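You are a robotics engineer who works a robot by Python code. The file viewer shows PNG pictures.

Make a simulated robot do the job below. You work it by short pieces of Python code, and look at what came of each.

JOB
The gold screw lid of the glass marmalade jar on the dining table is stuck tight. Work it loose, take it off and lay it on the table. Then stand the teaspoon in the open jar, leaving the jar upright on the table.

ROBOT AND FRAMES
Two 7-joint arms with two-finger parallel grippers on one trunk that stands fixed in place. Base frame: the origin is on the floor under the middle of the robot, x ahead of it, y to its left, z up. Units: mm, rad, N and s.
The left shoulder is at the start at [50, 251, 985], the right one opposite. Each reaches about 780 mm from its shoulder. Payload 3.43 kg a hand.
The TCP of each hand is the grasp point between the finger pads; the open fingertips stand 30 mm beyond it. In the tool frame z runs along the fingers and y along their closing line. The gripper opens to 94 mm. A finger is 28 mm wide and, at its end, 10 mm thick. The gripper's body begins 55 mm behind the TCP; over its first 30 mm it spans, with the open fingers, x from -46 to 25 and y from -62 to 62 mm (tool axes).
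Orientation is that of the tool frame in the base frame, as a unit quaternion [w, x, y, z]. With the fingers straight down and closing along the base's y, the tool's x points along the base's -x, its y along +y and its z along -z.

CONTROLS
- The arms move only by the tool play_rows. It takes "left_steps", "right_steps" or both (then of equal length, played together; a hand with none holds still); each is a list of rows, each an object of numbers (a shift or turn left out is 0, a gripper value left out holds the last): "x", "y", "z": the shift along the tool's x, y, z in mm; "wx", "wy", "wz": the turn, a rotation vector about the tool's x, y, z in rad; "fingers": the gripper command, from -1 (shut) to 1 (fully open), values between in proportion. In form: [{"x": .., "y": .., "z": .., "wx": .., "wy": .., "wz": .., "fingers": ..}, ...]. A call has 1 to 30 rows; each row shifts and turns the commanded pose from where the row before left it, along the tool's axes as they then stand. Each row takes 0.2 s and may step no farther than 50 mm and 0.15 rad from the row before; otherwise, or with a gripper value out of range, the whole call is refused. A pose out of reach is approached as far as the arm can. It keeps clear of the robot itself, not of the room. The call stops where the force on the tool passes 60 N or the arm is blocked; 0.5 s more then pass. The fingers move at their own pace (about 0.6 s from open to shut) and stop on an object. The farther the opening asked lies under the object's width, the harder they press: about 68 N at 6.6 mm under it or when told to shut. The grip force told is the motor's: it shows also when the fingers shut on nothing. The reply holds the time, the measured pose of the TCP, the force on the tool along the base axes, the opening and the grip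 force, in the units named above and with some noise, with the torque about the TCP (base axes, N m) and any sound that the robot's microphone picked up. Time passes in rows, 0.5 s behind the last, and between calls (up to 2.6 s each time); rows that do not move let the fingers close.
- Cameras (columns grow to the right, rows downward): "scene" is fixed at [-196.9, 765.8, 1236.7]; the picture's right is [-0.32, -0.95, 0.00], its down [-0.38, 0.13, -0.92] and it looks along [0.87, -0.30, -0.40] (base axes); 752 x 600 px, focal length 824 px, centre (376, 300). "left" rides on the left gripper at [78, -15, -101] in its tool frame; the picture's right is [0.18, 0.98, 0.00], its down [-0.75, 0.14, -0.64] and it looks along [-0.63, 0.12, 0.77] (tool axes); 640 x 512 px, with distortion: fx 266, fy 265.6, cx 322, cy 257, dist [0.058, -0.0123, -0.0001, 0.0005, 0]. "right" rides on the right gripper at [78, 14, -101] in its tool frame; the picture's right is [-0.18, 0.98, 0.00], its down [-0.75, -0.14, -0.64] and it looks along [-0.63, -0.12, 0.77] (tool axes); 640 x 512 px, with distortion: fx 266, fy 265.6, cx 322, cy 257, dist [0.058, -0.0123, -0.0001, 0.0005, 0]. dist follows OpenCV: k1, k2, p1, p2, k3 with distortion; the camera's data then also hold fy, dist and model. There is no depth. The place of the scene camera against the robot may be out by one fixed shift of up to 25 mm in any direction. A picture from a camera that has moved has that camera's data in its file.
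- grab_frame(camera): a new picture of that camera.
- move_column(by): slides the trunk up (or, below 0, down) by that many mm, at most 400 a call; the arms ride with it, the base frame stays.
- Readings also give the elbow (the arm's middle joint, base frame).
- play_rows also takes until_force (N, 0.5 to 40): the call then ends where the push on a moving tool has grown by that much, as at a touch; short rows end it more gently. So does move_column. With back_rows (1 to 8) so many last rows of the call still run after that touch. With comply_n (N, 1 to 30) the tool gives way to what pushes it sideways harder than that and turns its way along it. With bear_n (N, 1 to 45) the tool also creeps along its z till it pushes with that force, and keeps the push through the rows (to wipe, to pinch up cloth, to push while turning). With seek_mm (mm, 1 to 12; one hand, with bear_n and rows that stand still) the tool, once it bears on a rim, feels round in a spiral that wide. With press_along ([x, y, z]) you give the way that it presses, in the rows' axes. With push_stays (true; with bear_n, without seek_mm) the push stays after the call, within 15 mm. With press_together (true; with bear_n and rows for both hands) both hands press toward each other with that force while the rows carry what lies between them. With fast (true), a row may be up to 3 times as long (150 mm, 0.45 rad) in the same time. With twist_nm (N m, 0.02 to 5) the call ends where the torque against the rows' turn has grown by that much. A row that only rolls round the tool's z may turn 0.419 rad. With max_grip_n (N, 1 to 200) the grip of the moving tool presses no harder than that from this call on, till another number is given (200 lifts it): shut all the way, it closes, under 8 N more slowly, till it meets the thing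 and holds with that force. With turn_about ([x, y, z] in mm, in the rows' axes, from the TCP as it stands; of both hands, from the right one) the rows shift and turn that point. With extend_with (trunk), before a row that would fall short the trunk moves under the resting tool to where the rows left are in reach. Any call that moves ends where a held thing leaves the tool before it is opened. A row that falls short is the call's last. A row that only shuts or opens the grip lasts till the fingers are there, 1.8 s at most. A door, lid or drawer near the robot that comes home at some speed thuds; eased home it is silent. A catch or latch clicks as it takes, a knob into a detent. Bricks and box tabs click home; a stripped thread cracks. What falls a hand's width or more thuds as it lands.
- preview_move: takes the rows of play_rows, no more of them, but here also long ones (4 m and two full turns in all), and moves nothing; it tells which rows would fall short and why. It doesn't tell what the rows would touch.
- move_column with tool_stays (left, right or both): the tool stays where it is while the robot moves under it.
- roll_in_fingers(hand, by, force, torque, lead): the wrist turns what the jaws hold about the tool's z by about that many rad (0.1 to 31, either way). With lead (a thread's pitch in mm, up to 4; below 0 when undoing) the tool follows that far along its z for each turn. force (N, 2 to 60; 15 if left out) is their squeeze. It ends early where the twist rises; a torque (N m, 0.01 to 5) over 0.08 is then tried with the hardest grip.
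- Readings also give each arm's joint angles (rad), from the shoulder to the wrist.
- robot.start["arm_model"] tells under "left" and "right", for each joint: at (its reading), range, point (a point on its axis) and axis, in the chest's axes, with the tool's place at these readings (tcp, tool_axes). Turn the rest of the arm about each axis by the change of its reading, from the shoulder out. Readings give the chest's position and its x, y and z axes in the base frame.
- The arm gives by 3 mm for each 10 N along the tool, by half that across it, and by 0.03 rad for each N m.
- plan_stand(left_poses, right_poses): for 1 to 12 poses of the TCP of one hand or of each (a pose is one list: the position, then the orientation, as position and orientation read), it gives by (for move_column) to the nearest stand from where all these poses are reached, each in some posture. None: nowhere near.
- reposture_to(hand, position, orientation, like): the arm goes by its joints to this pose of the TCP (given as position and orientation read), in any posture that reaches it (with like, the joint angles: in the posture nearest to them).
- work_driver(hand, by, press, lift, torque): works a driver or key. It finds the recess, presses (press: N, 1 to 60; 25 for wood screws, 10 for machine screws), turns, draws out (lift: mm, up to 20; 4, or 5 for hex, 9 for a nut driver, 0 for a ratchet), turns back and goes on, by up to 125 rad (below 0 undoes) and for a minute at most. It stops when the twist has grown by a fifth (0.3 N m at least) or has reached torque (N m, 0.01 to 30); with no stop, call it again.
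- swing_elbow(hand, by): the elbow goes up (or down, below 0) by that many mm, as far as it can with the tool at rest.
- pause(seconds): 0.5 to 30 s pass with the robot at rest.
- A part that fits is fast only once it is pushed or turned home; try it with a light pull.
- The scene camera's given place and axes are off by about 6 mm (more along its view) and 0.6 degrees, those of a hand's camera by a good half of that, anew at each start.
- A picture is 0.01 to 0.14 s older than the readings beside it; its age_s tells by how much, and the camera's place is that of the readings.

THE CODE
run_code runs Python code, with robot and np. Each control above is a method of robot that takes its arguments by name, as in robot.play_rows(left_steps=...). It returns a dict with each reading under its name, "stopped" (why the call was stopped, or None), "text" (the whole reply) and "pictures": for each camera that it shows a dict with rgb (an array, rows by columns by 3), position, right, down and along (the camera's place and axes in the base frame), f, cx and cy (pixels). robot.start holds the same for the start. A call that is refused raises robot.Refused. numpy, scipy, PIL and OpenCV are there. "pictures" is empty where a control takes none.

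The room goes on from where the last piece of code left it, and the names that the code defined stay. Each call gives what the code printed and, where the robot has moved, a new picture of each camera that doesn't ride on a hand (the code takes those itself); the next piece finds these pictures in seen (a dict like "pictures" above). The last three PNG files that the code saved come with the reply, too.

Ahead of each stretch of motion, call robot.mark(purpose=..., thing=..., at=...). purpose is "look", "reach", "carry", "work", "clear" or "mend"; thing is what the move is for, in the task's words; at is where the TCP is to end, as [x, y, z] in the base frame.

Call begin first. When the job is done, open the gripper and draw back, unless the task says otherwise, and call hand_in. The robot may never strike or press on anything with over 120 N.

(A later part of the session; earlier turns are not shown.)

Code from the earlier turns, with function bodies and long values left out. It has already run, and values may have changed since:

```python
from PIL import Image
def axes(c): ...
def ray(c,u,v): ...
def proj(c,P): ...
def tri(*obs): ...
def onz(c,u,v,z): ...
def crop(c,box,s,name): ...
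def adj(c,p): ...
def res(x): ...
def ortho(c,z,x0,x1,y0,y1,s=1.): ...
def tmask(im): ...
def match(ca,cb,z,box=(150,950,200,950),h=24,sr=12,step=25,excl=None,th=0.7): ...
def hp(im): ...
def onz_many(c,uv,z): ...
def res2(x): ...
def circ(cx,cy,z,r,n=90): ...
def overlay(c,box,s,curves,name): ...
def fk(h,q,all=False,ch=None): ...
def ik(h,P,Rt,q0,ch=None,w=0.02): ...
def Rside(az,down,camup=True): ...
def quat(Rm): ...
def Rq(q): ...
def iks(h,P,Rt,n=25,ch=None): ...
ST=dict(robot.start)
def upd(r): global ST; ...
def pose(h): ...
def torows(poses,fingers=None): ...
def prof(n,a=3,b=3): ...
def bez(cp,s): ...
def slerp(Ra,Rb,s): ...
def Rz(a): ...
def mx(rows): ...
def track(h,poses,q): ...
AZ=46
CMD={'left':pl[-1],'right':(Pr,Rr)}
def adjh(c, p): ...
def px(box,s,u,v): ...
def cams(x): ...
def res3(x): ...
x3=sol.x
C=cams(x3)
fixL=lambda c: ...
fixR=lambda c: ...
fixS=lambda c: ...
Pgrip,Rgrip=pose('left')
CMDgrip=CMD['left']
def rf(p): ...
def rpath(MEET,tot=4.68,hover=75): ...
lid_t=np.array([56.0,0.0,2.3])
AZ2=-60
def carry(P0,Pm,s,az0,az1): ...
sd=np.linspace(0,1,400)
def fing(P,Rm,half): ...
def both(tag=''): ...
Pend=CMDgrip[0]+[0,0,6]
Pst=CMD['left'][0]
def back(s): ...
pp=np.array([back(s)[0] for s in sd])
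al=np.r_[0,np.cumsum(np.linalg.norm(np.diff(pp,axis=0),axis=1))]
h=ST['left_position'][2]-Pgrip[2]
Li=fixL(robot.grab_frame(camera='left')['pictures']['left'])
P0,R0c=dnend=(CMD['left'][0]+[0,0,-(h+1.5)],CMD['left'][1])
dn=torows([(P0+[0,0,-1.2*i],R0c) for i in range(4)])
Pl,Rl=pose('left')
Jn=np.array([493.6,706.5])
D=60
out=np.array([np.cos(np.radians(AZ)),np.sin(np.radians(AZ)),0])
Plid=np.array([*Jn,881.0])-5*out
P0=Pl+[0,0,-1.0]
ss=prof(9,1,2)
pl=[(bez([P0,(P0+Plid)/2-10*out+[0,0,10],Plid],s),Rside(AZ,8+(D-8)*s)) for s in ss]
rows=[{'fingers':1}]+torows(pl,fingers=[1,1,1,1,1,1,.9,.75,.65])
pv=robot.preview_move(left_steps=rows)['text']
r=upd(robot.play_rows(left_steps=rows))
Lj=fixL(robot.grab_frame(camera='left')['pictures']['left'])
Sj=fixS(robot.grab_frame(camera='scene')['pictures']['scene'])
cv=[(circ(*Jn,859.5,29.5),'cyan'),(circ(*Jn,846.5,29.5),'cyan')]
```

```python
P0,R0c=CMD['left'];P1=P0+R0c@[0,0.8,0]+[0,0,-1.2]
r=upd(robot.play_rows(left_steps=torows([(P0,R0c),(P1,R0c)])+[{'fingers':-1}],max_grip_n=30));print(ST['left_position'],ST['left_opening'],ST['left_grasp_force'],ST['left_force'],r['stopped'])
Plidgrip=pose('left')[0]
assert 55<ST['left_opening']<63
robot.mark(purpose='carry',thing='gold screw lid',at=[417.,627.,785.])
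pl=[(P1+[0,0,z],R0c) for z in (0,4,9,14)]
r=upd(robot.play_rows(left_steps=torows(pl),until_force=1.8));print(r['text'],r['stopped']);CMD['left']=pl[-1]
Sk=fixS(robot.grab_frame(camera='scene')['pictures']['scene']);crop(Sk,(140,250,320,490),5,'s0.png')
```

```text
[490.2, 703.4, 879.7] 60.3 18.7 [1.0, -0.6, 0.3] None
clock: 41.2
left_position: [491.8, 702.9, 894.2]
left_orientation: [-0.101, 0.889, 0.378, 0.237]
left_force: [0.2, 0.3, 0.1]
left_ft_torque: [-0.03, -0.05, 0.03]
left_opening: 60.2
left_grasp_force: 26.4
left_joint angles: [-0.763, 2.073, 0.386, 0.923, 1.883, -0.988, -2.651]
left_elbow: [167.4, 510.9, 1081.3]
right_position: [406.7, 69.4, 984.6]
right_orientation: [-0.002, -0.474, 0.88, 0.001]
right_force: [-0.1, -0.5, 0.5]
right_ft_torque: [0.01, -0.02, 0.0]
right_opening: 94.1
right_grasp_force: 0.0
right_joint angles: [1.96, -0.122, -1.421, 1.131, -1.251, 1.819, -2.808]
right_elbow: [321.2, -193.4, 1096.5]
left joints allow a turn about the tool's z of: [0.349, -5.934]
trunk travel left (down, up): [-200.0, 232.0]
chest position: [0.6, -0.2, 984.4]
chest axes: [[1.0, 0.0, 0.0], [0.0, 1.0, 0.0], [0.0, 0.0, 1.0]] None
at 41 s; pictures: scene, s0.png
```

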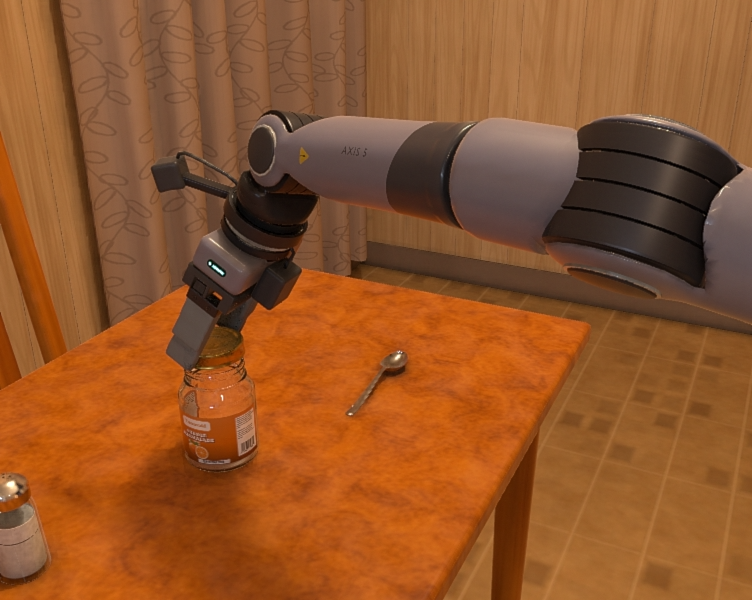

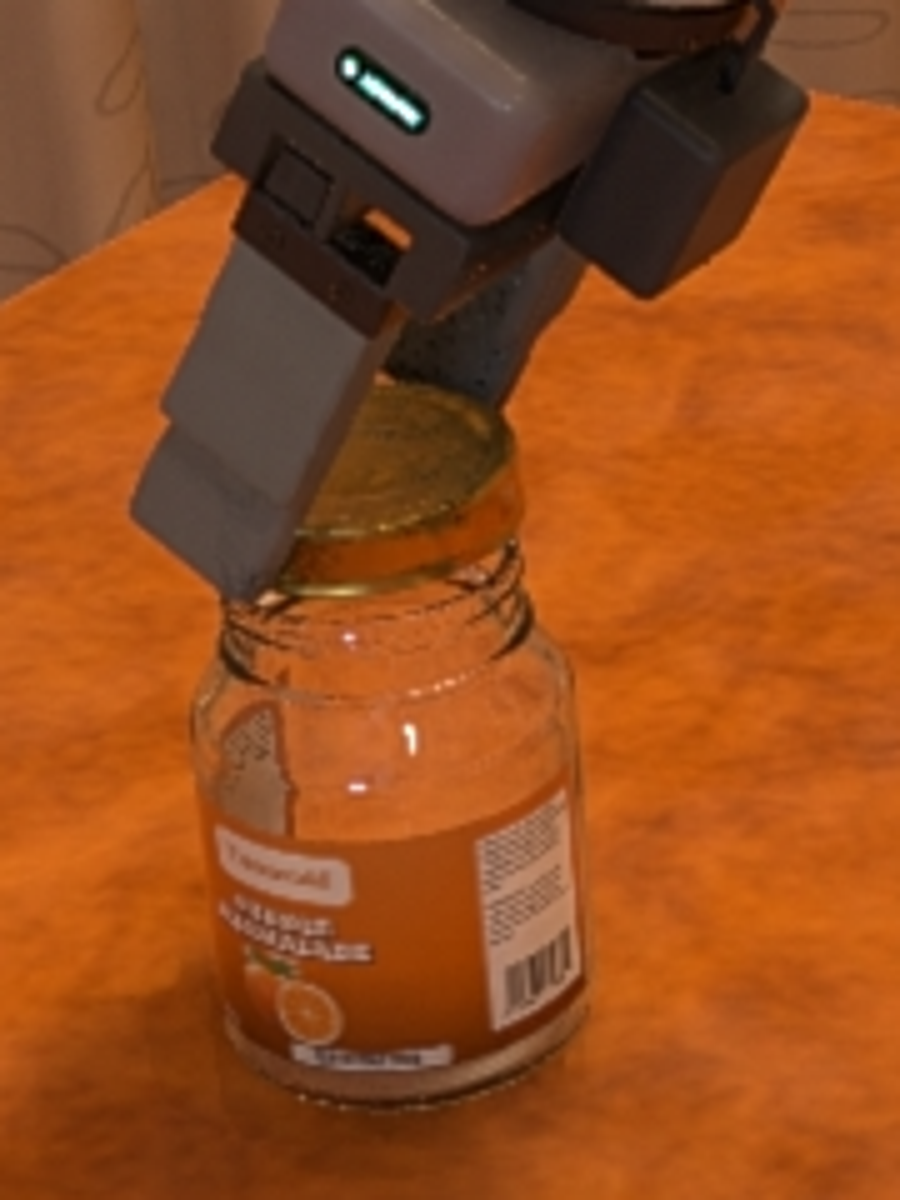

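```python
P0,R0c=CMD['left'];Pt=np.array([414.,624.,784.])
cp=[P0,P0+[0,0,22],Pt+[0,0,150],Pt+[0,0,75],Pt+[0,0,5]]
pp=np.array([bez(cp,s) for s in sd]);al=np.r_[0,np.cumsum(np.linalg.norm(np.diff(pp,axis=0),axis=1))]
pl=[(bez(cp,np.interp(s*al[-1],al,sd)),R0c) for s in prof(10,2,3)]
for p,_ in pl: print(round(np.linalg.norm(p[:2]-P0[:2])),round(p[2]-33.2))
rows=torows(pl);pv=robot.preview_move(left_steps=rows)['text'];print(pv);assert pv.startswith('every row')
r=upd(robot.play_rows(left_steps=rows));print(ST['left_position'],ST['left_opening'],r['stopped']);CMD['left']=pl[-1]
assert r['stopped'] is None
dn=[(pl[-1][0]+[0,0,-2.0*i],R0c) for i in range(6)]
r=upd(robot.play_rows(left_steps=torows(dn),until_force=2.0));print(r['text'],r['stopped'])
Sl=fixS(robot.grab_frame(camera='scene')['pictures']['scene']);crop(Sl,(170,330,400,560),4,'s0.png')
Ll=fixL(robot.grab_frame(camera='left')['pictures']['left']);crop(Ll,(0,0,640,512),2,'l0.png')
```

```text
0 861
5 868
21 875
48 876
74 867
93 848
104 823
108 797
109 776
110 763
110 756
every row is in reach
[414.0, 624.9, 788.0] 60.2 None
clock: 45.0
left_position: [413.7, 623.8, 784.7]
left_orientation: [-0.101, 0.889, 0.378, 0.237]
left_force: [-0.7, -0.2, 0.3]
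left_ft_torque: [-0.01, 0.03, 0.02]
left_opening: 60.2
left_grasp_force: 26.5
left_joint angles: [0.024, 1.714, -0.278, 1.644, 1.243, -0.993, -2.112]
left_elbow: [66.8, 545.5, 1020.7]
right_position: [406.6, 69.4, 984.6]
right_orientation: [-0.002, -0.474, 0.88, 0.001]
right_force: [-0.9, 0.3, 0.0]
right_ft_torque: [0.0, 0.03, 0.01]
right_opening: 94.1
right_grasp_force: 0.2
right_joint angles: [1.96, -0.122, -1.421, 1.131, -1.251, 1.82, -2.808]
right_elbow: [321.2, -193.4, 1096.5]
left joints allow a turn about the tool's z of: [0.873, -5.061]
trunk travel left (down, up): [-199.0, 232.0]
chest position: [0.6, -0.3, 983.9]
chest axes: [[1.0, 0.0, 0.0], [0.0, 1.0, 0.0001], [0.0, -0.0001, 1.0]]
stopped in row 4 (left hand): the force on the tool changed by as much as was asked; the commanded pose now lies on the row's line, as far along as the tool got stopped in row 4 (left hand): the force on the tool changed by as much as was asked; the commanded pose now lies on the row's line, as far along as the tool got
at 45 s; pictures: scene, s0.png, l0.png
```

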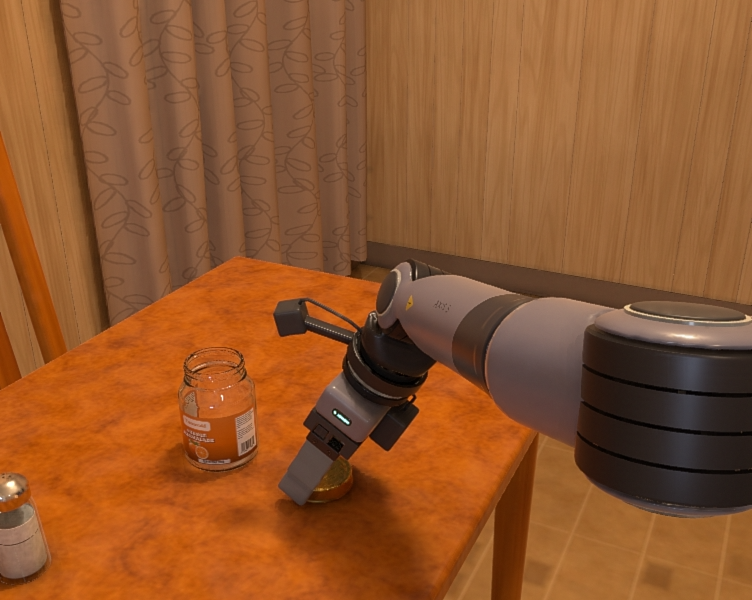

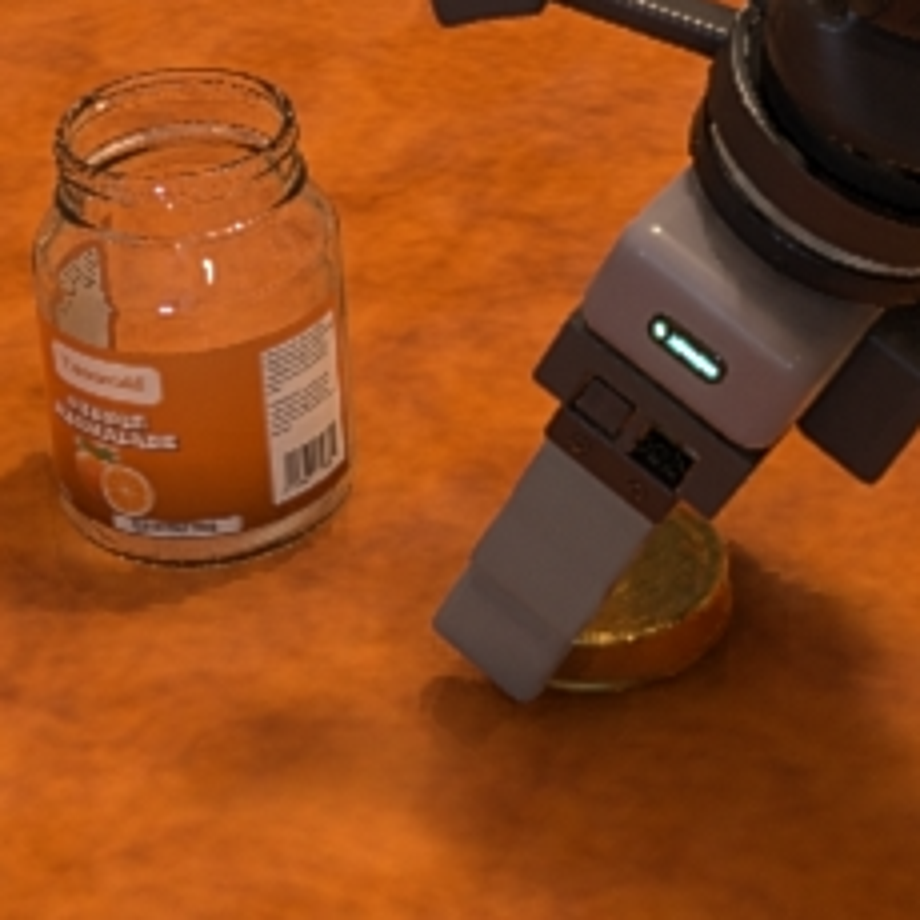

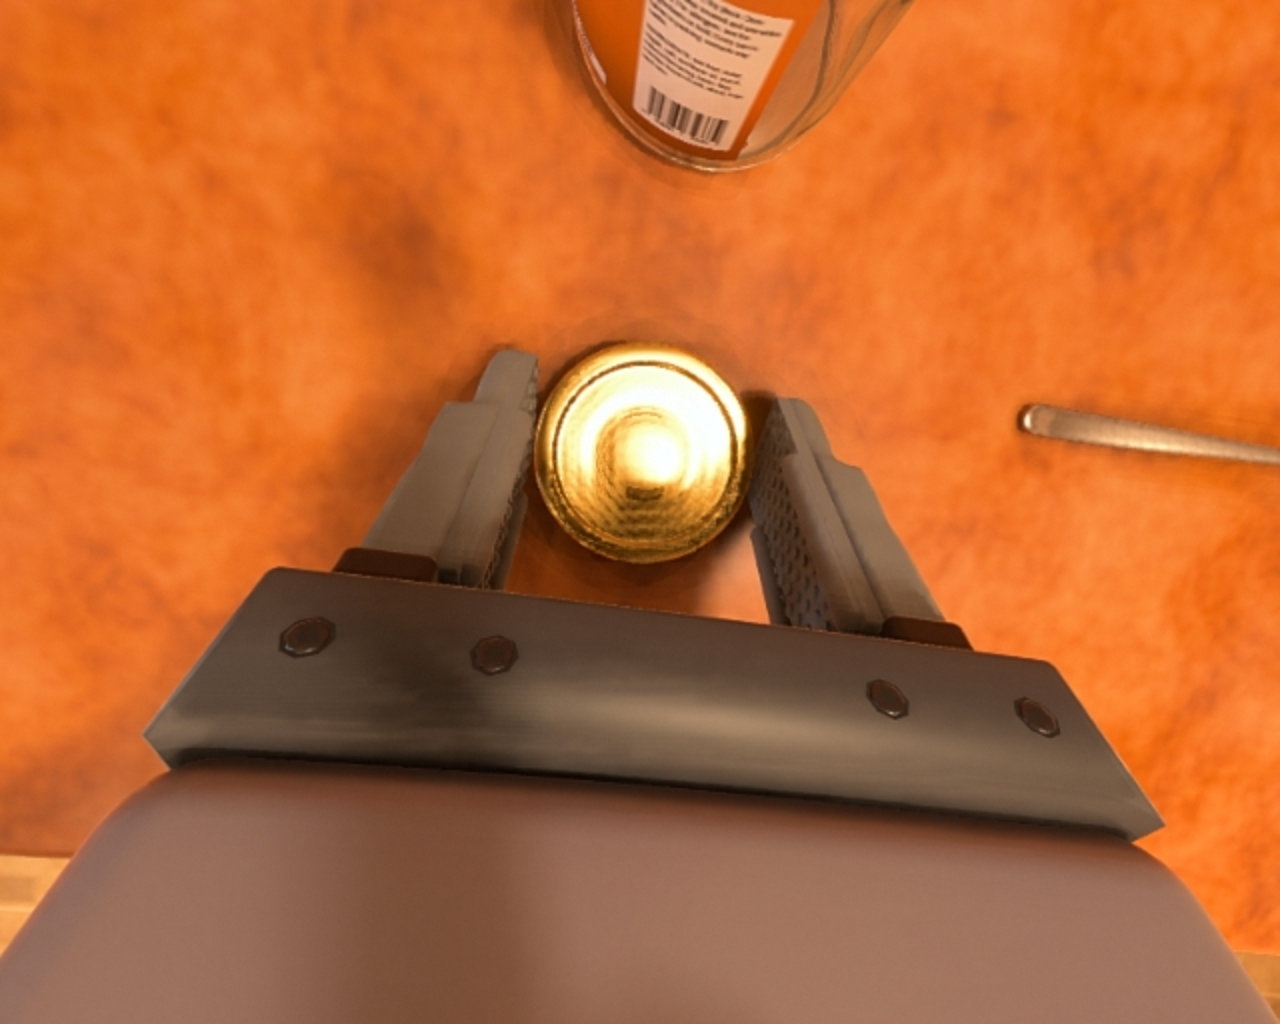

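```python
Sc=C['S']
print('end',tri((Sc,*px((330,335),10,192,800)),(Ll,1019/2-.5,417/2-.5)))
print('end on z',onz(Sc,*px((330,335),10,192,800),753),onz(Ll,1019/2-.5,417/2-.5,753))
for u,v in ((1030,405),(1030,433),(1100,416),(1100,443),(1200,433),(1200,455),(1275,448),(1275,463)):
    print((u,v),onz(Ll,u/2-.5,v/2-.5,753+ (u-1020)/260*7).round(1))
print('tip',tri((Sc,*px((330,335),10,735,165)),(C['L0'],*px((330,230),10,140,535)),(C['R0'],*px((400,150),5,1008,238))))
print('neck',x3[34:].reshape(-1,3)[6],'bowl',x3[34:].reshape(-1,3)[5])
Image.fromarray(np.hstack([ortho(c,755,480,640,440,600,4) for c in (Sc,C['L0'],Ll)])).save('o.png')
cv=[(circ(*Jn,855.5,27),'cyan'),(circ(*Jn,855.5,24),'lime')]
overlay(Sl,(165,335,270,480),8,cv,'s0.png')
```

```text
end (array([520.6, 570.1, 749. ]), [1.2, 1.2])
end on z [515.3917 570.6047 753.    ] [517.5949 573.3431 753.    ]
(1030, 405) [521.7 574.7 753.3]
(1030, 433) [518.1 567.3 753.3]
(1100, 416) [536.2 560.5 755.2]
(1100, 443) [532.8 553.2 755.2]
(1200, 433) [556.4 540.1 757.8]
(1200, 455) [553.9 534.  757.8]
(1275, 448) [571.3 524.3 759.9]
(1275, 463) [569.7 520.1 759.9]
tip (array([612.8, 473.7, 761.9]), [0.3, 0.9, 0.9])
neck [581.0445 508.7542 763.2858] bowl [596.4974 490.3806 761.6221]
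at 45 s; pictures: o.png, s0.png
```

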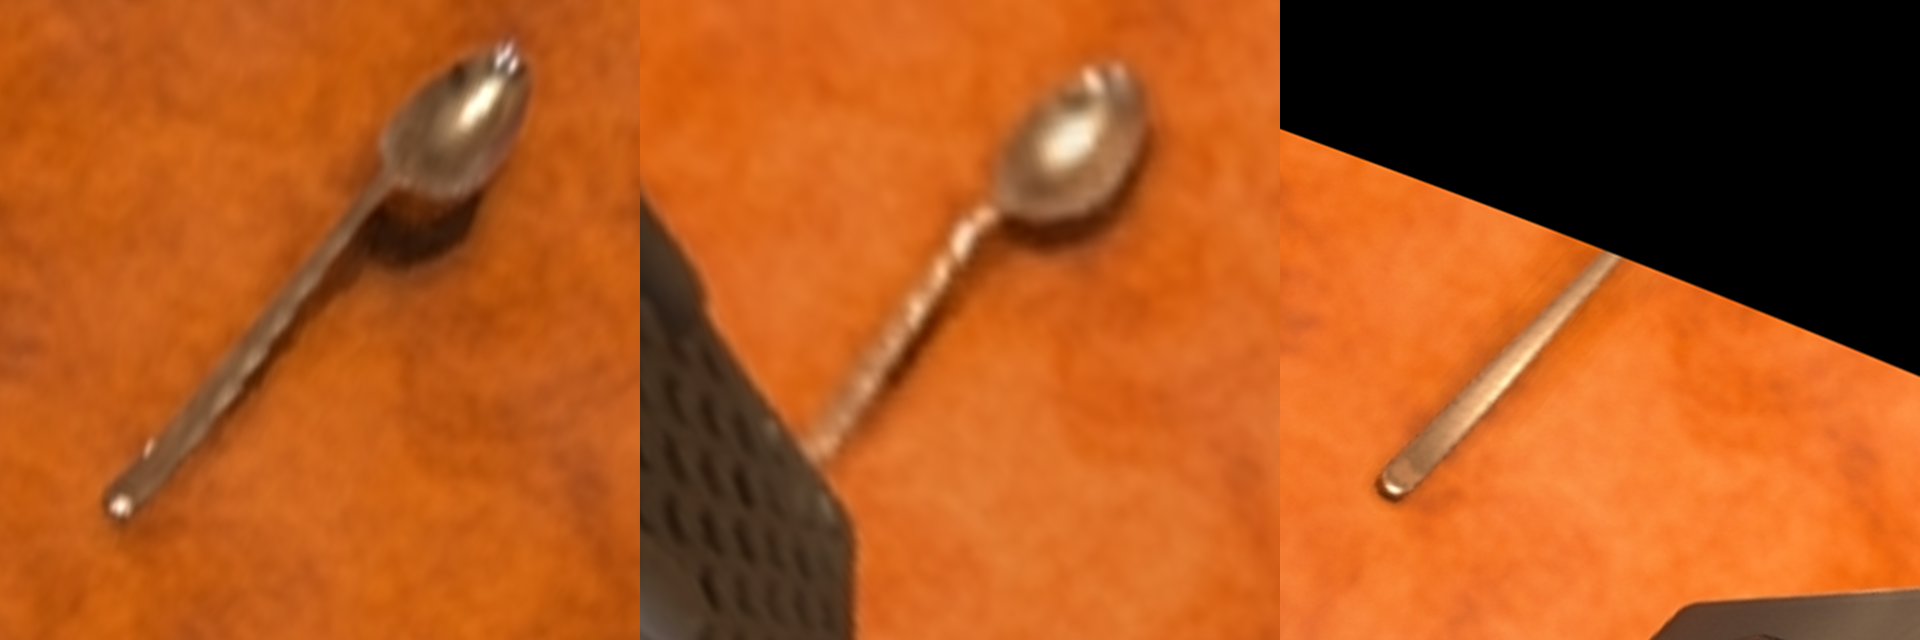

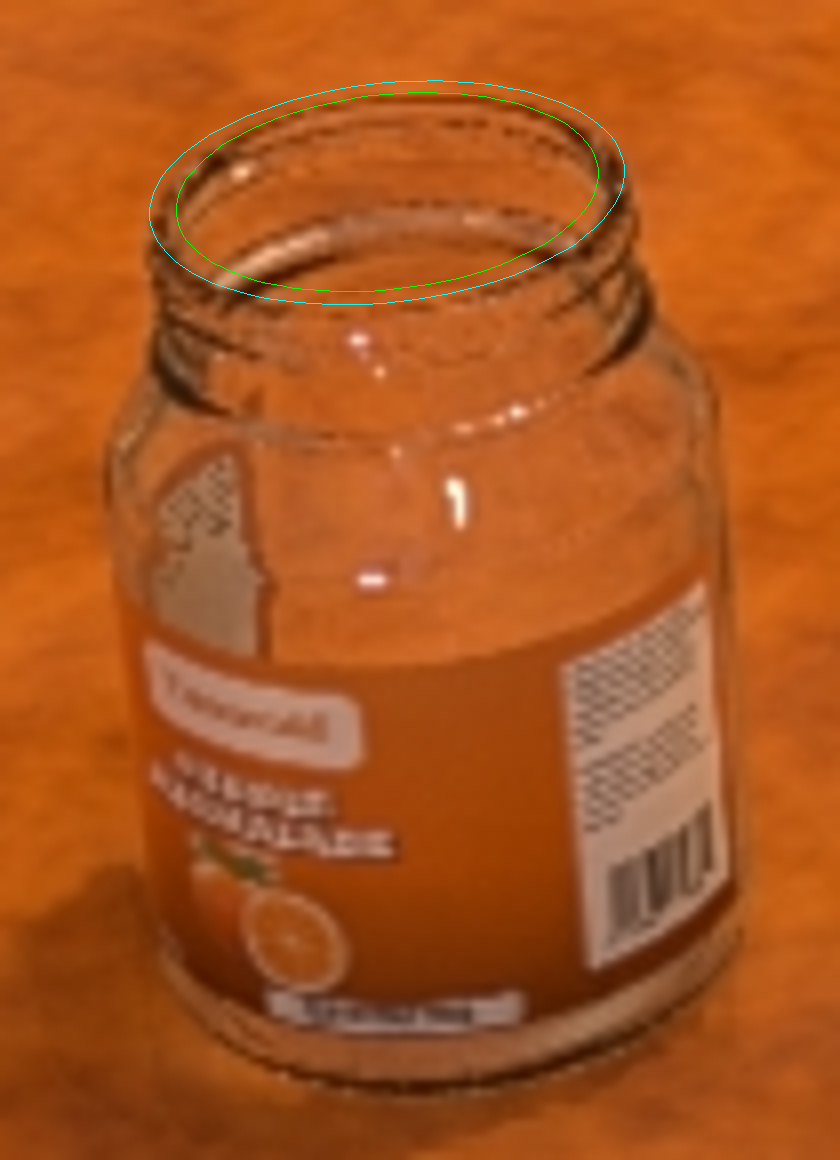

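```python
E=np.array([517.,572.,752.5]);T=np.array([612.8,473.7,761.9]);u=(T-E)*[1,1,0];u/=np.linalg.norm(u);azu=np.degrees(np.arctan2(u[1],u[0]));print(azu)
Rsp=Rside(azu+180,90);Psp=np.array([*(E+8*u)[:2],781.3])
Pl,Rl=pose('left');P0=Pl;R0c=CMD['left'][1]
Ph=Psp+[0,0,20]
P1=P0+[0,0,10];P2=P0+[2,-2,28]
n=14;ss=prof(n,1,3)
pl=[(P0,R0c),(P1,R0c),(P2,R0c)]+[(bez([P2,P2+[15,-10,35],Ph+[0,0,55],Ph],s),slerp(R0c,Rsp,s)) for s in ss[1:]]
fg=[.65,.65]+list(np.linspace(.65,-.35,n))
rows=torows(pl,fingers=fg);print(mx(rows))
q=track('left',pl,np.array(ST['left_joint angles']))
print('min cam z',min((P+Rm@[78,-15,-101])[2] for P,Rm in pl))
print(robot.preview_move(left_steps=rows+[{'z':21}])['text'])
# later carry check
Rin=Rside(AZ,11)
sp=np.array([Rsp.T@(p-Psp) for p in (E,np.array([581,508.8,763.3]),np.array([596.5,490.4,752.]),T)]);print(sp)
Phov=np.array([*Jn,872.])-Rin@sp[3];print(Phov)
pc=[(bez([Psp,Psp+[0,0,120],Phov+[20,-60,40],Phov],s),slerp(Rsp,Rin,max(0,(s-.1)/.9))) for s in prof(20)]
track('left',pc,q)
for P,Rm in pc: print((P+Rm@sp[3]).round(0),round(np.linalg.norm((P+Rm@sp[3])[:2]-Jn)))
```

```text
-45.73792647474281
(np.float64(18.22086859131858), np.float64(0.13412698796290032))
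0 [ 0.02  1.71 -0.28  1.65  1.23 -0.99 -2.11] 0.0 [  68.  547. 1022.] [348. 555. 949.]
3 [-0.04  1.74 -0.13  1.64  1.3  -1.09 -2.08] 0.0 [  72.  545. 1033.] [356. 552. 983.]
6 [-0.52  1.99  0.2   1.46  1.62 -1.1  -1.75] 0.0 [ 129.  521. 1085.] [ 407.  544. 1011.]
9 [-0.8   2.18  0.37  1.19  1.92 -1.18 -1.53] 0.0 [ 189.  492. 1094.] [ 464.  541. 1024.]
12 [-1.05  2.31  0.48  0.87  2.17 -1.28 -1.33] 0.0 [ 238.  465. 1073.] [ 509.  549. 1016.]
15 [-1.15  2.51  0.01  0.67  2.86 -1.25 -1.32] 0.3 [ 278.  426. 1065.] [522. 564. 995.]
16 [-1.15  2.51  0.02  0.68  2.86 -1.24 -1.29] 1.4 [ 277.  427. 1064.] [520. 565. 992.]
min cam z 902.3
left hand would fall short: row 17 (row 17: joint 1, 5 at its end (1 is at the shoulder); short by 20.0 mm and 0.0 rad; another posture of the arm reaches the last pose; with extend_with the robot looks for a place from which the rows are in reach)
[[   8.        0.       28.8   ]
 [ -81.9292    1.724    18.    ]
 [-105.9246   -0.0177   29.3   ]
 [-129.2608    0.       19.4   ]]
[ 497.5044  710.5431 1002.5876]
0 [-1.15  2.5   0.01  0.75  2.86 -1.16 -1.29] 4.5 [ 276.  429. 1064.] [515. 562. 973.]
3 [-1.15  2.51  0.03  0.64  2.86 -1.29 -1.3 ] 0.3 [ 277.  427. 1064.] [ 522.  568. 1003.]
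6 [-0.91  2.57 -0.04  0.87  2.56 -1.16 -1.35] 0.0 [ 259.  414. 1122.] [ 515.  531. 1060.]
9 [-0.72  2.57 -0.04  1.07  2.17 -1.04 -1.37] 0.0 [ 229.  414. 1160.] [ 494.  508. 1096.]
12 [-0.56  2.57 -0.14  1.25  1.83 -0.84 -1.39] 0.0 [ 198.  416. 1185.] [ 461.  506. 1107.]
15 [-0.45  2.56 -0.3   1.41  1.36 -0.58 -1.24] 0.0 [ 173.  420. 1198.] [ 420.  526. 1091.]
18 [-0.32  2.33 -0.31  1.48  0.59 -0.56 -1.02] 0.0 [ 131.  472. 1169.] [ 379.  564. 1053.]
20 [-0.28  2.24 -0.31  1.49  0.39 -0.56 -1.01] 0.0 [ 117.  489. 1152.] [ 368.  576. 1039.]
[613. 474. 762.] 262
[613. 474. 767.] 261
[613. 474. 778.] 261
[613. 476. 794.] 260
[606. 475. 808.] 258
[598. 476. 820.] 253
[589. 480. 831.] 246
[580. 487. 841.] 236
[570. 497. 850.] 223
[561. 509. 859.] 209
[552. 523. 866.] 192
[543. 540. 873.] 174
[534. 559. 878.] 153
[526. 579. 882.] 132
[519. 601. 884.] 109
[512. 623. 885.] 85
[506. 647. 884.] 61
[500. 671. 881.] 37
[497. 689. 877.] 18
[495. 701. 874.] 6
[494. 706. 872.] 0
at 45 s; pictures: scene
```

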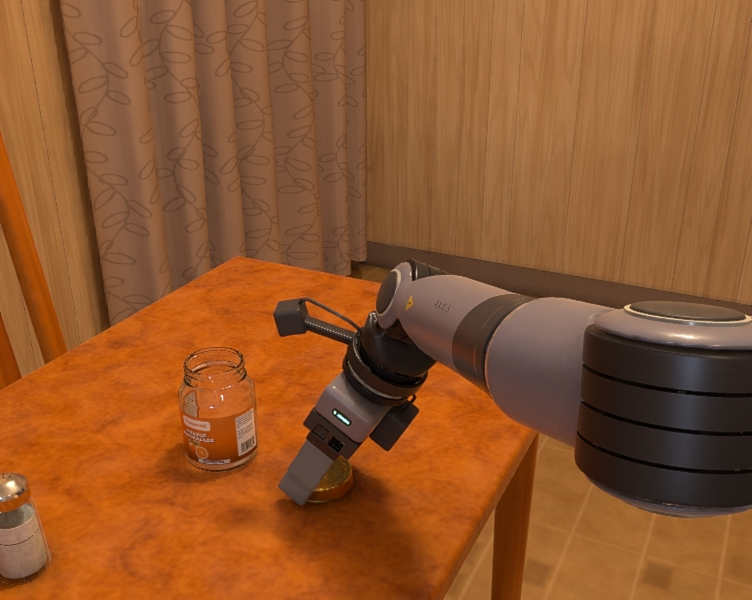

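```python
DZ=55
Rsp=Rside(azu+180,90)
Ph=Psp+[0,0,DZ+8]
n=14;ss=prof(n,1,3)
pl=[(P0,R0c),(P1,R0c),(P2,R0c)]+[(bez([P2,P2+[15,-10,35],Ph+[-15,8,12],Ph],s),slerp(R0c,Rsp,s)) for s in ss[1:]]
fg=[.65,.65]+list(np.linspace(.65,-.35,n))
rows=torows(pl,fingers=fg);print(mx(rows))
q=track('left',pl+[(Psp+[0,0,DZ],Rsp)],np.array(ST['left_joint angles']))
print(robot.preview_move(left_steps=rows+[{'z':12}])['text'])
up=np.array([0,0,DZ])
pc=[(bez([Psp,Psp+[0,0,90],Phov+[0,-90,20],Phov],s)+up,slerp(Rsp,Rin,max(0,(s-.05)/.95))) for s in prof(10,0,0)]+[(Phov+up+[0,0,-120],Rin)]
print(robot.preview_move(left_steps=rows+[{'z':8}]+torows(pc))['text'])
track('left',pc,q)
```

```text
(np.float64(18.22086859131858), np.float64(0.13412698796290032))
0 [ 0.02  1.71 -0.28  1.65  1.23 -0.99 -2.11] 0.0 [  68.  547. 1022.] [348. 555. 949.]
3 [-0.04  1.74 -0.13  1.64  1.3  -1.09 -2.08] 0.0 [  72.  545. 1032.] [356. 552. 983.]
6 [-0.5   1.98  0.2   1.47  1.61 -1.11 -1.76] 0.0 [ 126.  522. 1083.] [ 405.  545. 1012.]
9 [-0.76  2.16  0.36  1.21  1.91 -1.2  -1.53] 0.0 [ 182.  495. 1096.] [ 458.  544. 1031.]
12 [-0.99  2.3   0.47  0.89  2.16 -1.32 -1.33] 0.0 [ 230.  468. 1083.] [ 503.  552. 1038.]
15 [-1.14  2.37  0.54  0.64  2.32 -1.43 -1.18] 0.0 [ 257.  452. 1061.] [ 522.  564. 1035.]
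17 [-1.15  2.39  0.46  0.63  2.41 -1.4  -1.18] 0.0 [ 261.  448. 1059.] [ 523.  566. 1026.]
every row is in reach
every row is in reach
0 [-1.15  2.39  0.46  0.63  2.41 -1.4  -1.18] 0.0 [ 261.  448. 1059.] [ 523.  566. 1026.]
3 [-0.79  2.44  0.27  0.98  2.06 -1.28 -1.25] 0.0 [ 226.  440. 1134.] [ 505.  509. 1103.]
6 [-0.46  2.45  0.07  1.29  1.63 -1.05 -1.39] 0.0 [ 171.  440. 1182.] [ 452.  489. 1140.]
9 [-0.23  2.33 -0.17  1.45  0.99 -0.67 -1.43] 0.0 [ 114.  469. 1178.] [ 387.  542. 1117.]
11 [-0.32  1.91 -0.08  1.5   0.23 -0.7  -1.22] 0.0 [ 100.  532. 1072.] [368. 576. 974.]
at 45 s; pictures: scene
```

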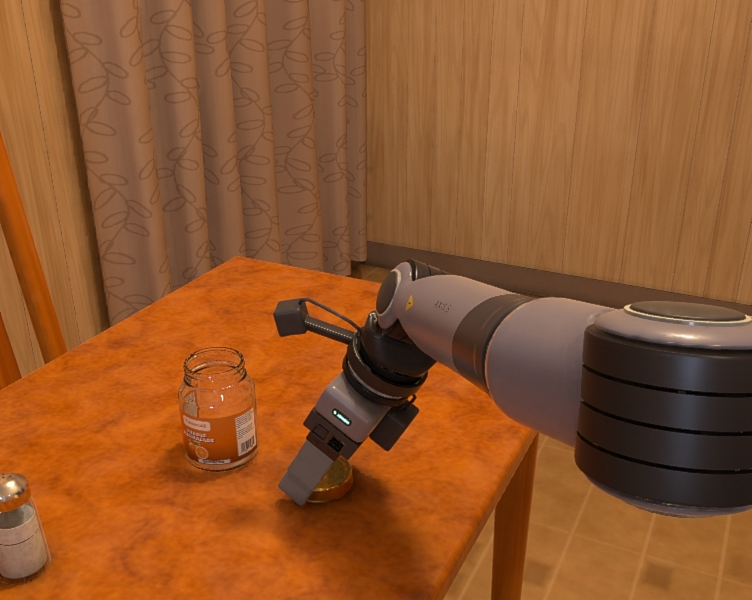

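```python
DZ=65;Ph=Psp+[0,0,DZ+11]
pl=[(P0,R0c),(P1,R0c),(P2,R0c)]+[(bez([P2,P2+[15,-10,40],Ph+[-20,10,5],Ph],s),slerp(R0c,Rsp,s)) for s in ss[1:]]
rows=[{'fingers':.65}]+torows(pl,fingers=fg)
pv=robot.preview_move(left_steps=rows+[{'z':14}])['text'];print(pv);assert pv.startswith('every row')
robot.mark(purpose='reach',thing='teaspoon',at=[float(v) for v in Psp])
r=upd(robot.play_rows(left_steps=rows));print(ST['left_position'],ST['left_orientation'],ST['left_opening'],r['stopped'])
assert r['stopped'] is None
Lm=fixL(robot.grab_frame(camera='left')['pictures']['left'])
assert ST['left_position'][2]-DZ>787
r=upd(robot.move_column(by=-DZ));print(r['text'])
CMD['left']=(Ph-[0,0,DZ],Rsp)
Ln=fixL(robot.grab_frame(camera='left')['pictures']['left']);Sn=fixS(robot.grab_frame(camera='scene')['pictures']['scene'])
line=[(np.array([E,[581,508.8,763.3],T]),'cyan')]
overlay(Ln,(180,40,480,340),4,line,'l0.png');overlay(Sn,(300,330,430,450),8,line,'s0.png')
```

```text
every row is in reach
[522.9, 566.8, 857.0] [0.0, 0.391, 0.921, 0.0] 29.9 None
clock: 50.6
left_position: [523.6, 566.9, 792.1]
left_orientation: [0.001, 0.391, 0.921, 0.001]
left_force: [-0.2, 0.8, -0.5]
left_ft_torque: [-0.02, 0.01, 0.0]
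left_opening: 29.9
left_grasp_force: 0.0
left_joint angles: [-1.145, 2.377, 0.571, 0.588, 2.316, -1.477, -1.173]
left_elbow: [257.6, 449.1, 994.9]
right_position: [405.9, 69.5, 921.1]
right_orientation: [-0.002, -0.474, 0.88, 0.002]
right_force: [1.3, -0.2, -0.6]
right_ft_torque: [-0.02, -0.02, 0.0]
right_opening: 94.1
right_grasp_force: 0.0
right_joint angles: [1.963, -0.124, -1.421, 1.127, -1.248, 1.82, -2.81]
right_elbow: [319.2, -193.1, 1035.5]
trunk travel left (down, up): [-134.0, 297.0]
chest position: [0.6, -0.2, 918.2]
chest axes: [[1.0, 0.0, 0.0], [0.0, 1.0, 0.0], [0.0, 0.0, 1.0]]
at 51 s; pictures: scene, l0.png, s0.png
```

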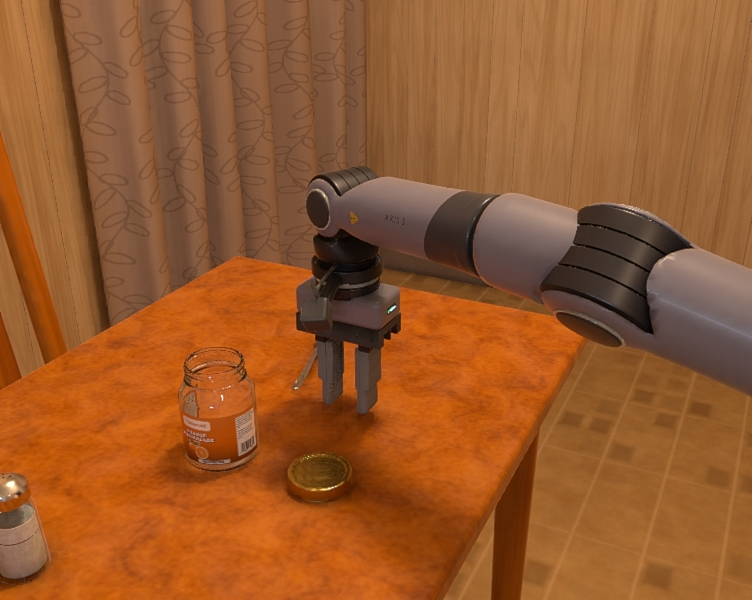

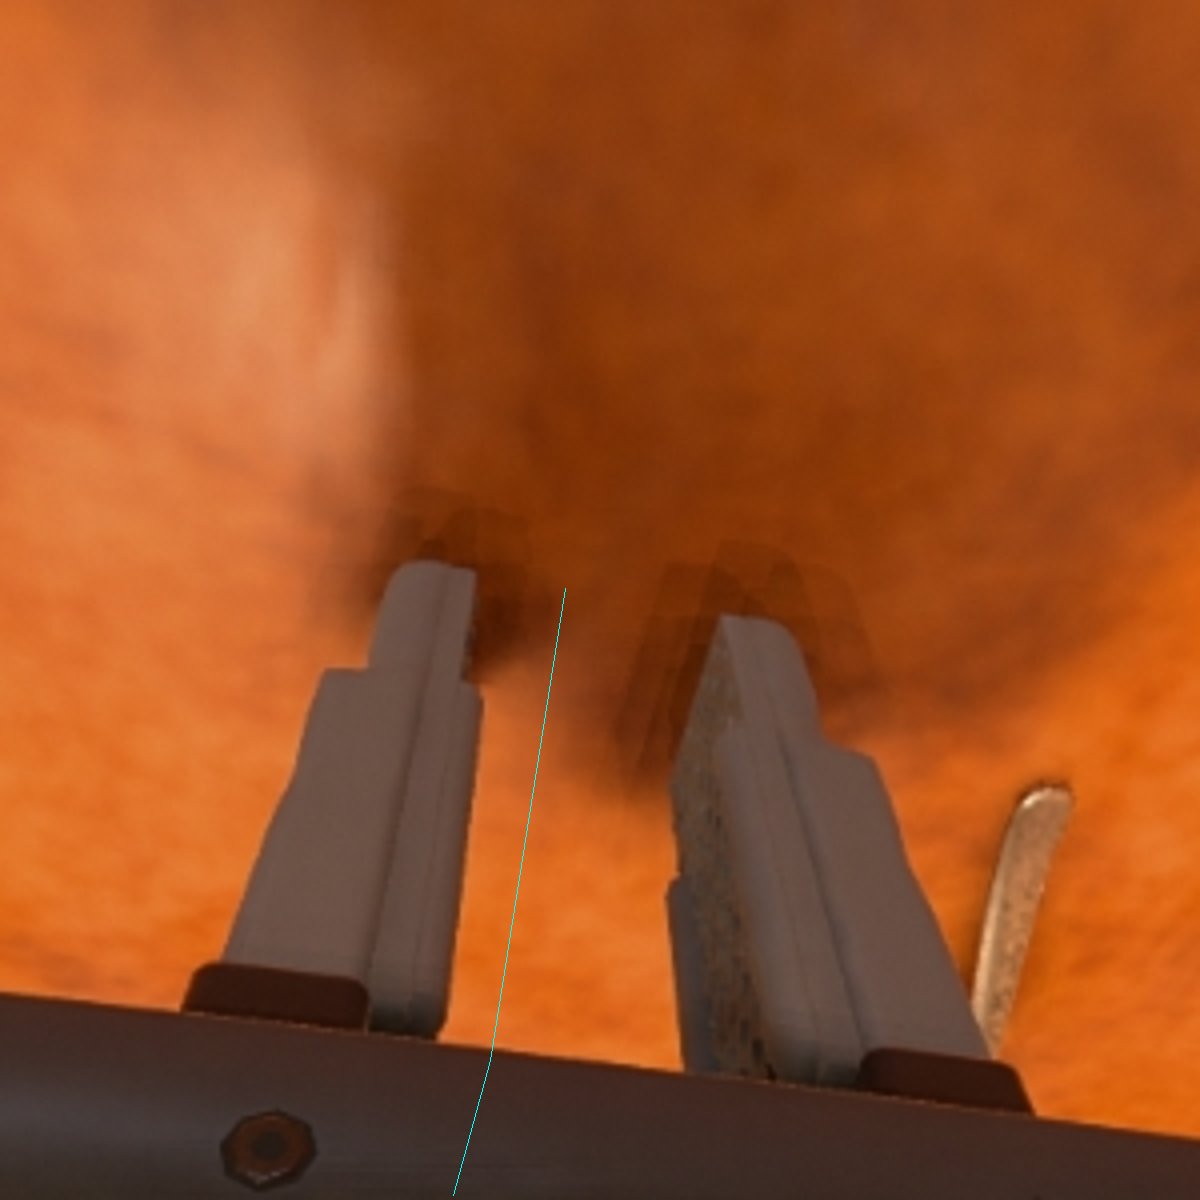

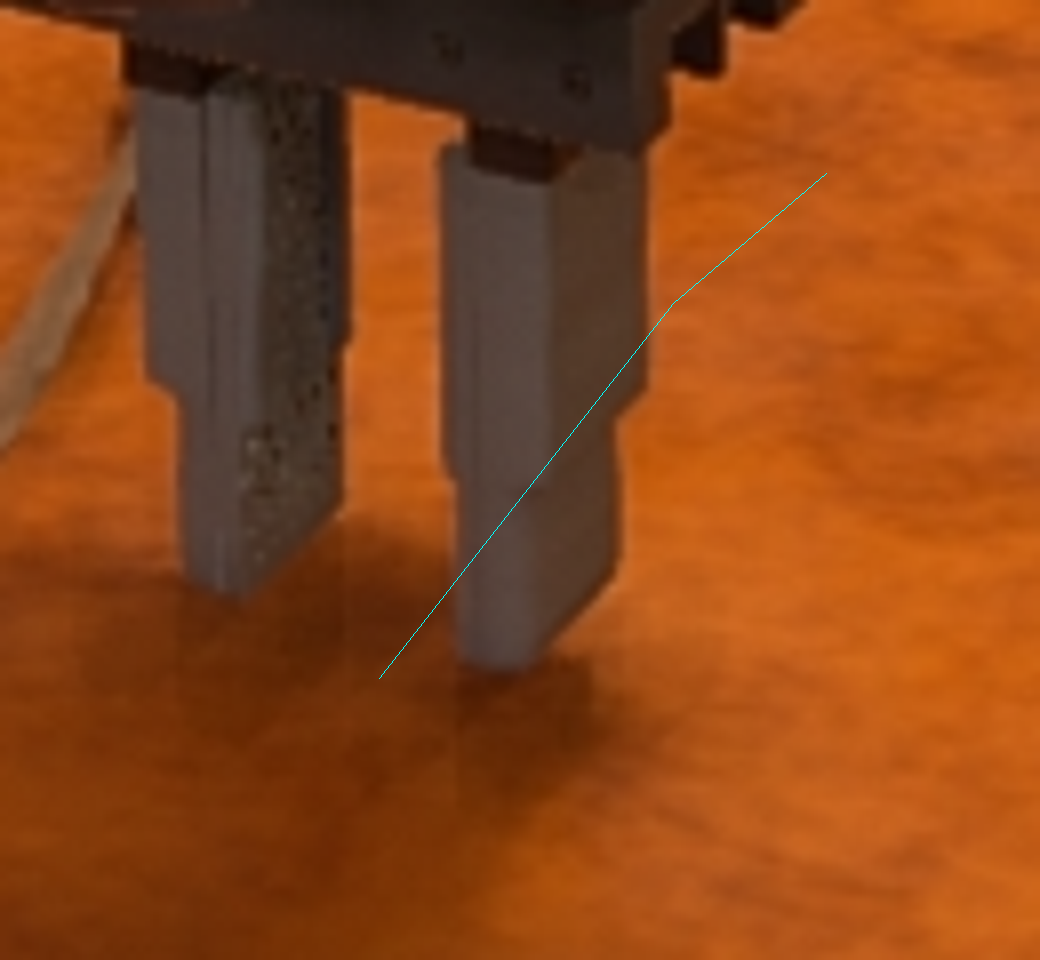

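```python
overlay(Lm,(0,0,640,512),2,line,'l0.png');crop(Sn,(260,300,400,430),7,'s0.png')
Image.fromarray(np.hstack([ortho(c,754,480,720,440,680,2.6) for c in (Sn,Lm,Ln)])).save('o.png')
print(tri((Sn,294.5,388.5),(Ln,*px((180,40),4,1050,785))))
```

```text
(array([586.3, 613.2, 754. ]), [1.9, 1.9])
at 51 s; pictures: l0.png, s0.png, o.png
```

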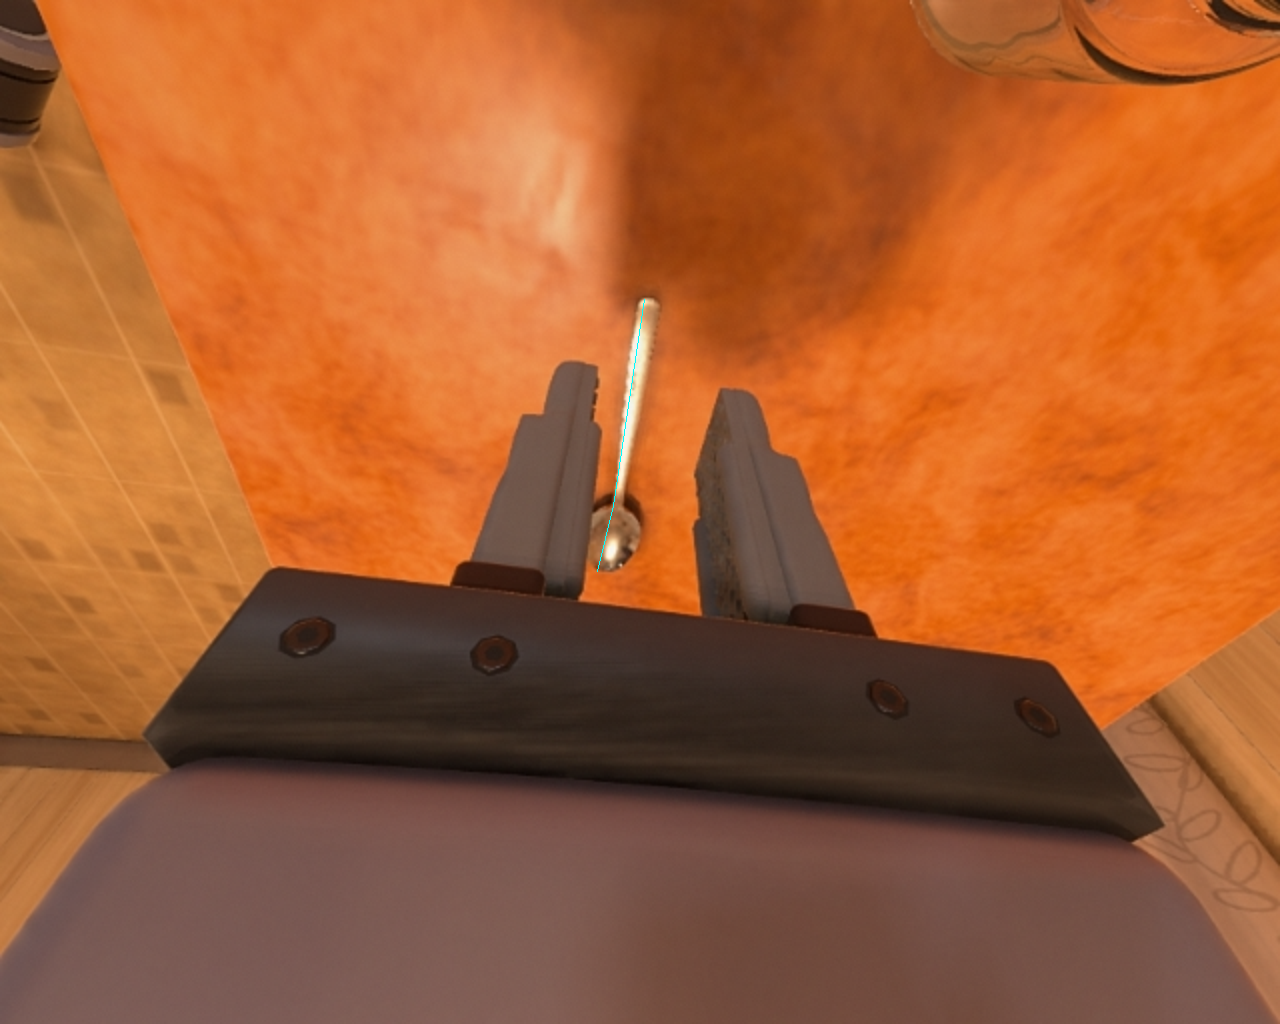

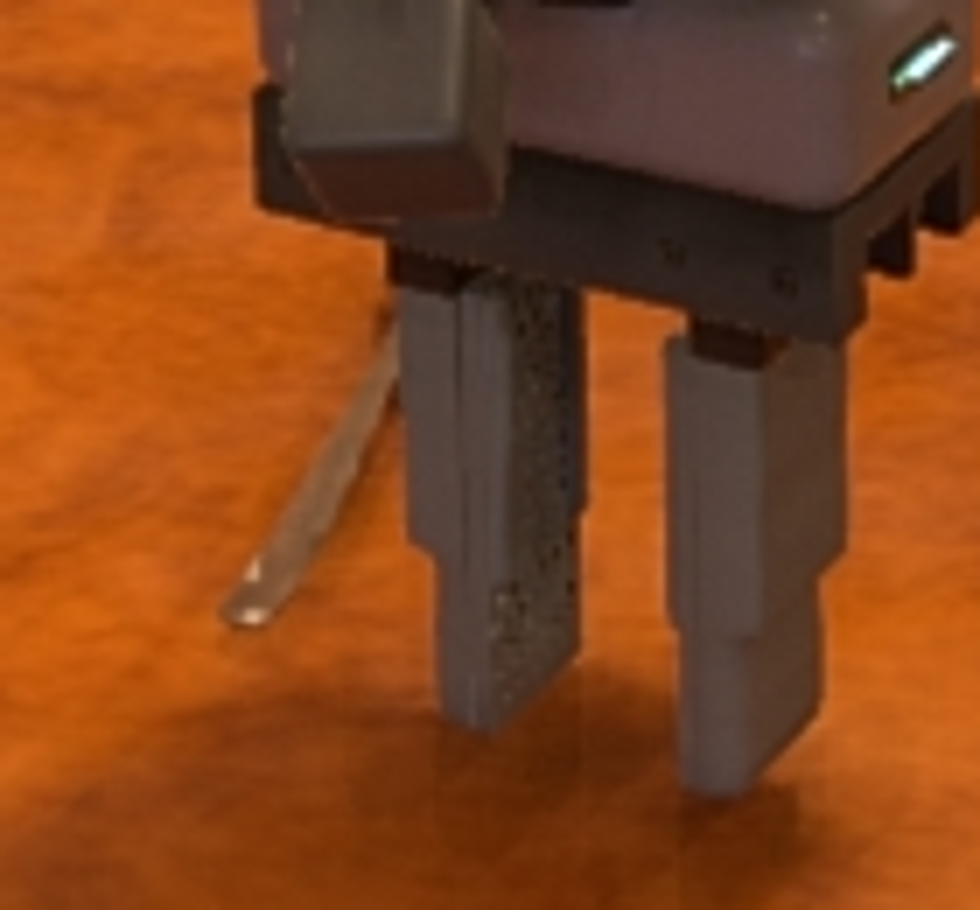

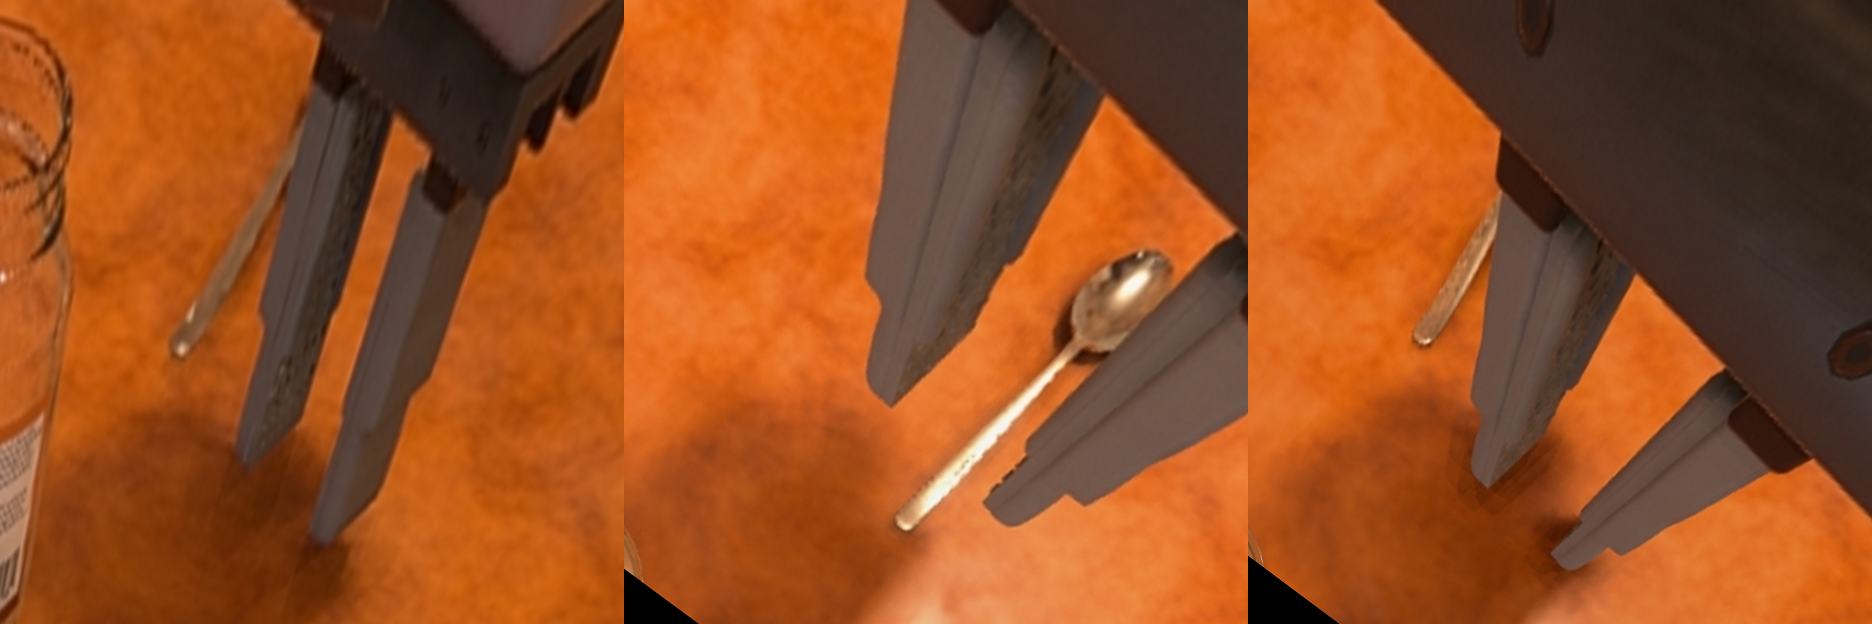

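```python
Lo=fixL(robot.grab_frame(camera='left')['pictures']['left']);So=fixS(robot.grab_frame(camera='scene')['pictures']['scene'])
print('change since last picture',np.abs(Lo['rgb'][230:300,420:455].astype(int)-Ln['rgb'][230:300,420:455]).mean())
def hz(s): return 752.6+s*0.119
for c,uvs in((So,[px((260,300),7,243,622),px((260,300),7,300,520),px((260,300),7,350,440),px((260,300),7,392,365)]),(Lo,[px((180,40),4,1050,785),px((180,40),4,1020,880),px((180,40),4,1000,960),px((180,40),4,990,1010)])):
    e=onz(c,*uvs[0],hz(0));o=[]
    for uv in uvs[1:]:
        s=30
        for k in range(6): p=onz(c,*uv,hz(s));s=np.linalg.norm((p-e)[:2])
        o.append((round(s),round(np.degrees(np.arctan2(*(p-e)[1::-1])),1)))
    print(e.round(1),o)
E2=np.array([587.,612.5,752.6]);az2=-33.;u2=np.array([np.cos(np.radians(az2)),np.sin(np.radians(az2)),0]);n2=np.array([-u2[1],u2[0],0])
Pq=np.array([*(E2+8*u2)[:2],781.3])
print(robot.plan_stand(left_poses=[[*map(float,Pq),*quat(Rside(az2+180,90))]]))
```

```text
change since last picture 12.967891156462585
[587.1 611.6 752.6] [(28, np.float64(-33.5)), (50, np.float64(-34.5)), (72, np.float64(-34.2))]
[588.7 614.9 752.6] [(18, np.float64(-36.9)), (35, np.float64(-35.5)), (47, np.float64(-34.6))]
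{'stopped': None, 'text': 'by: None', 'by': None, 'pictures': {}}
at 51 s; pictures: scene
```

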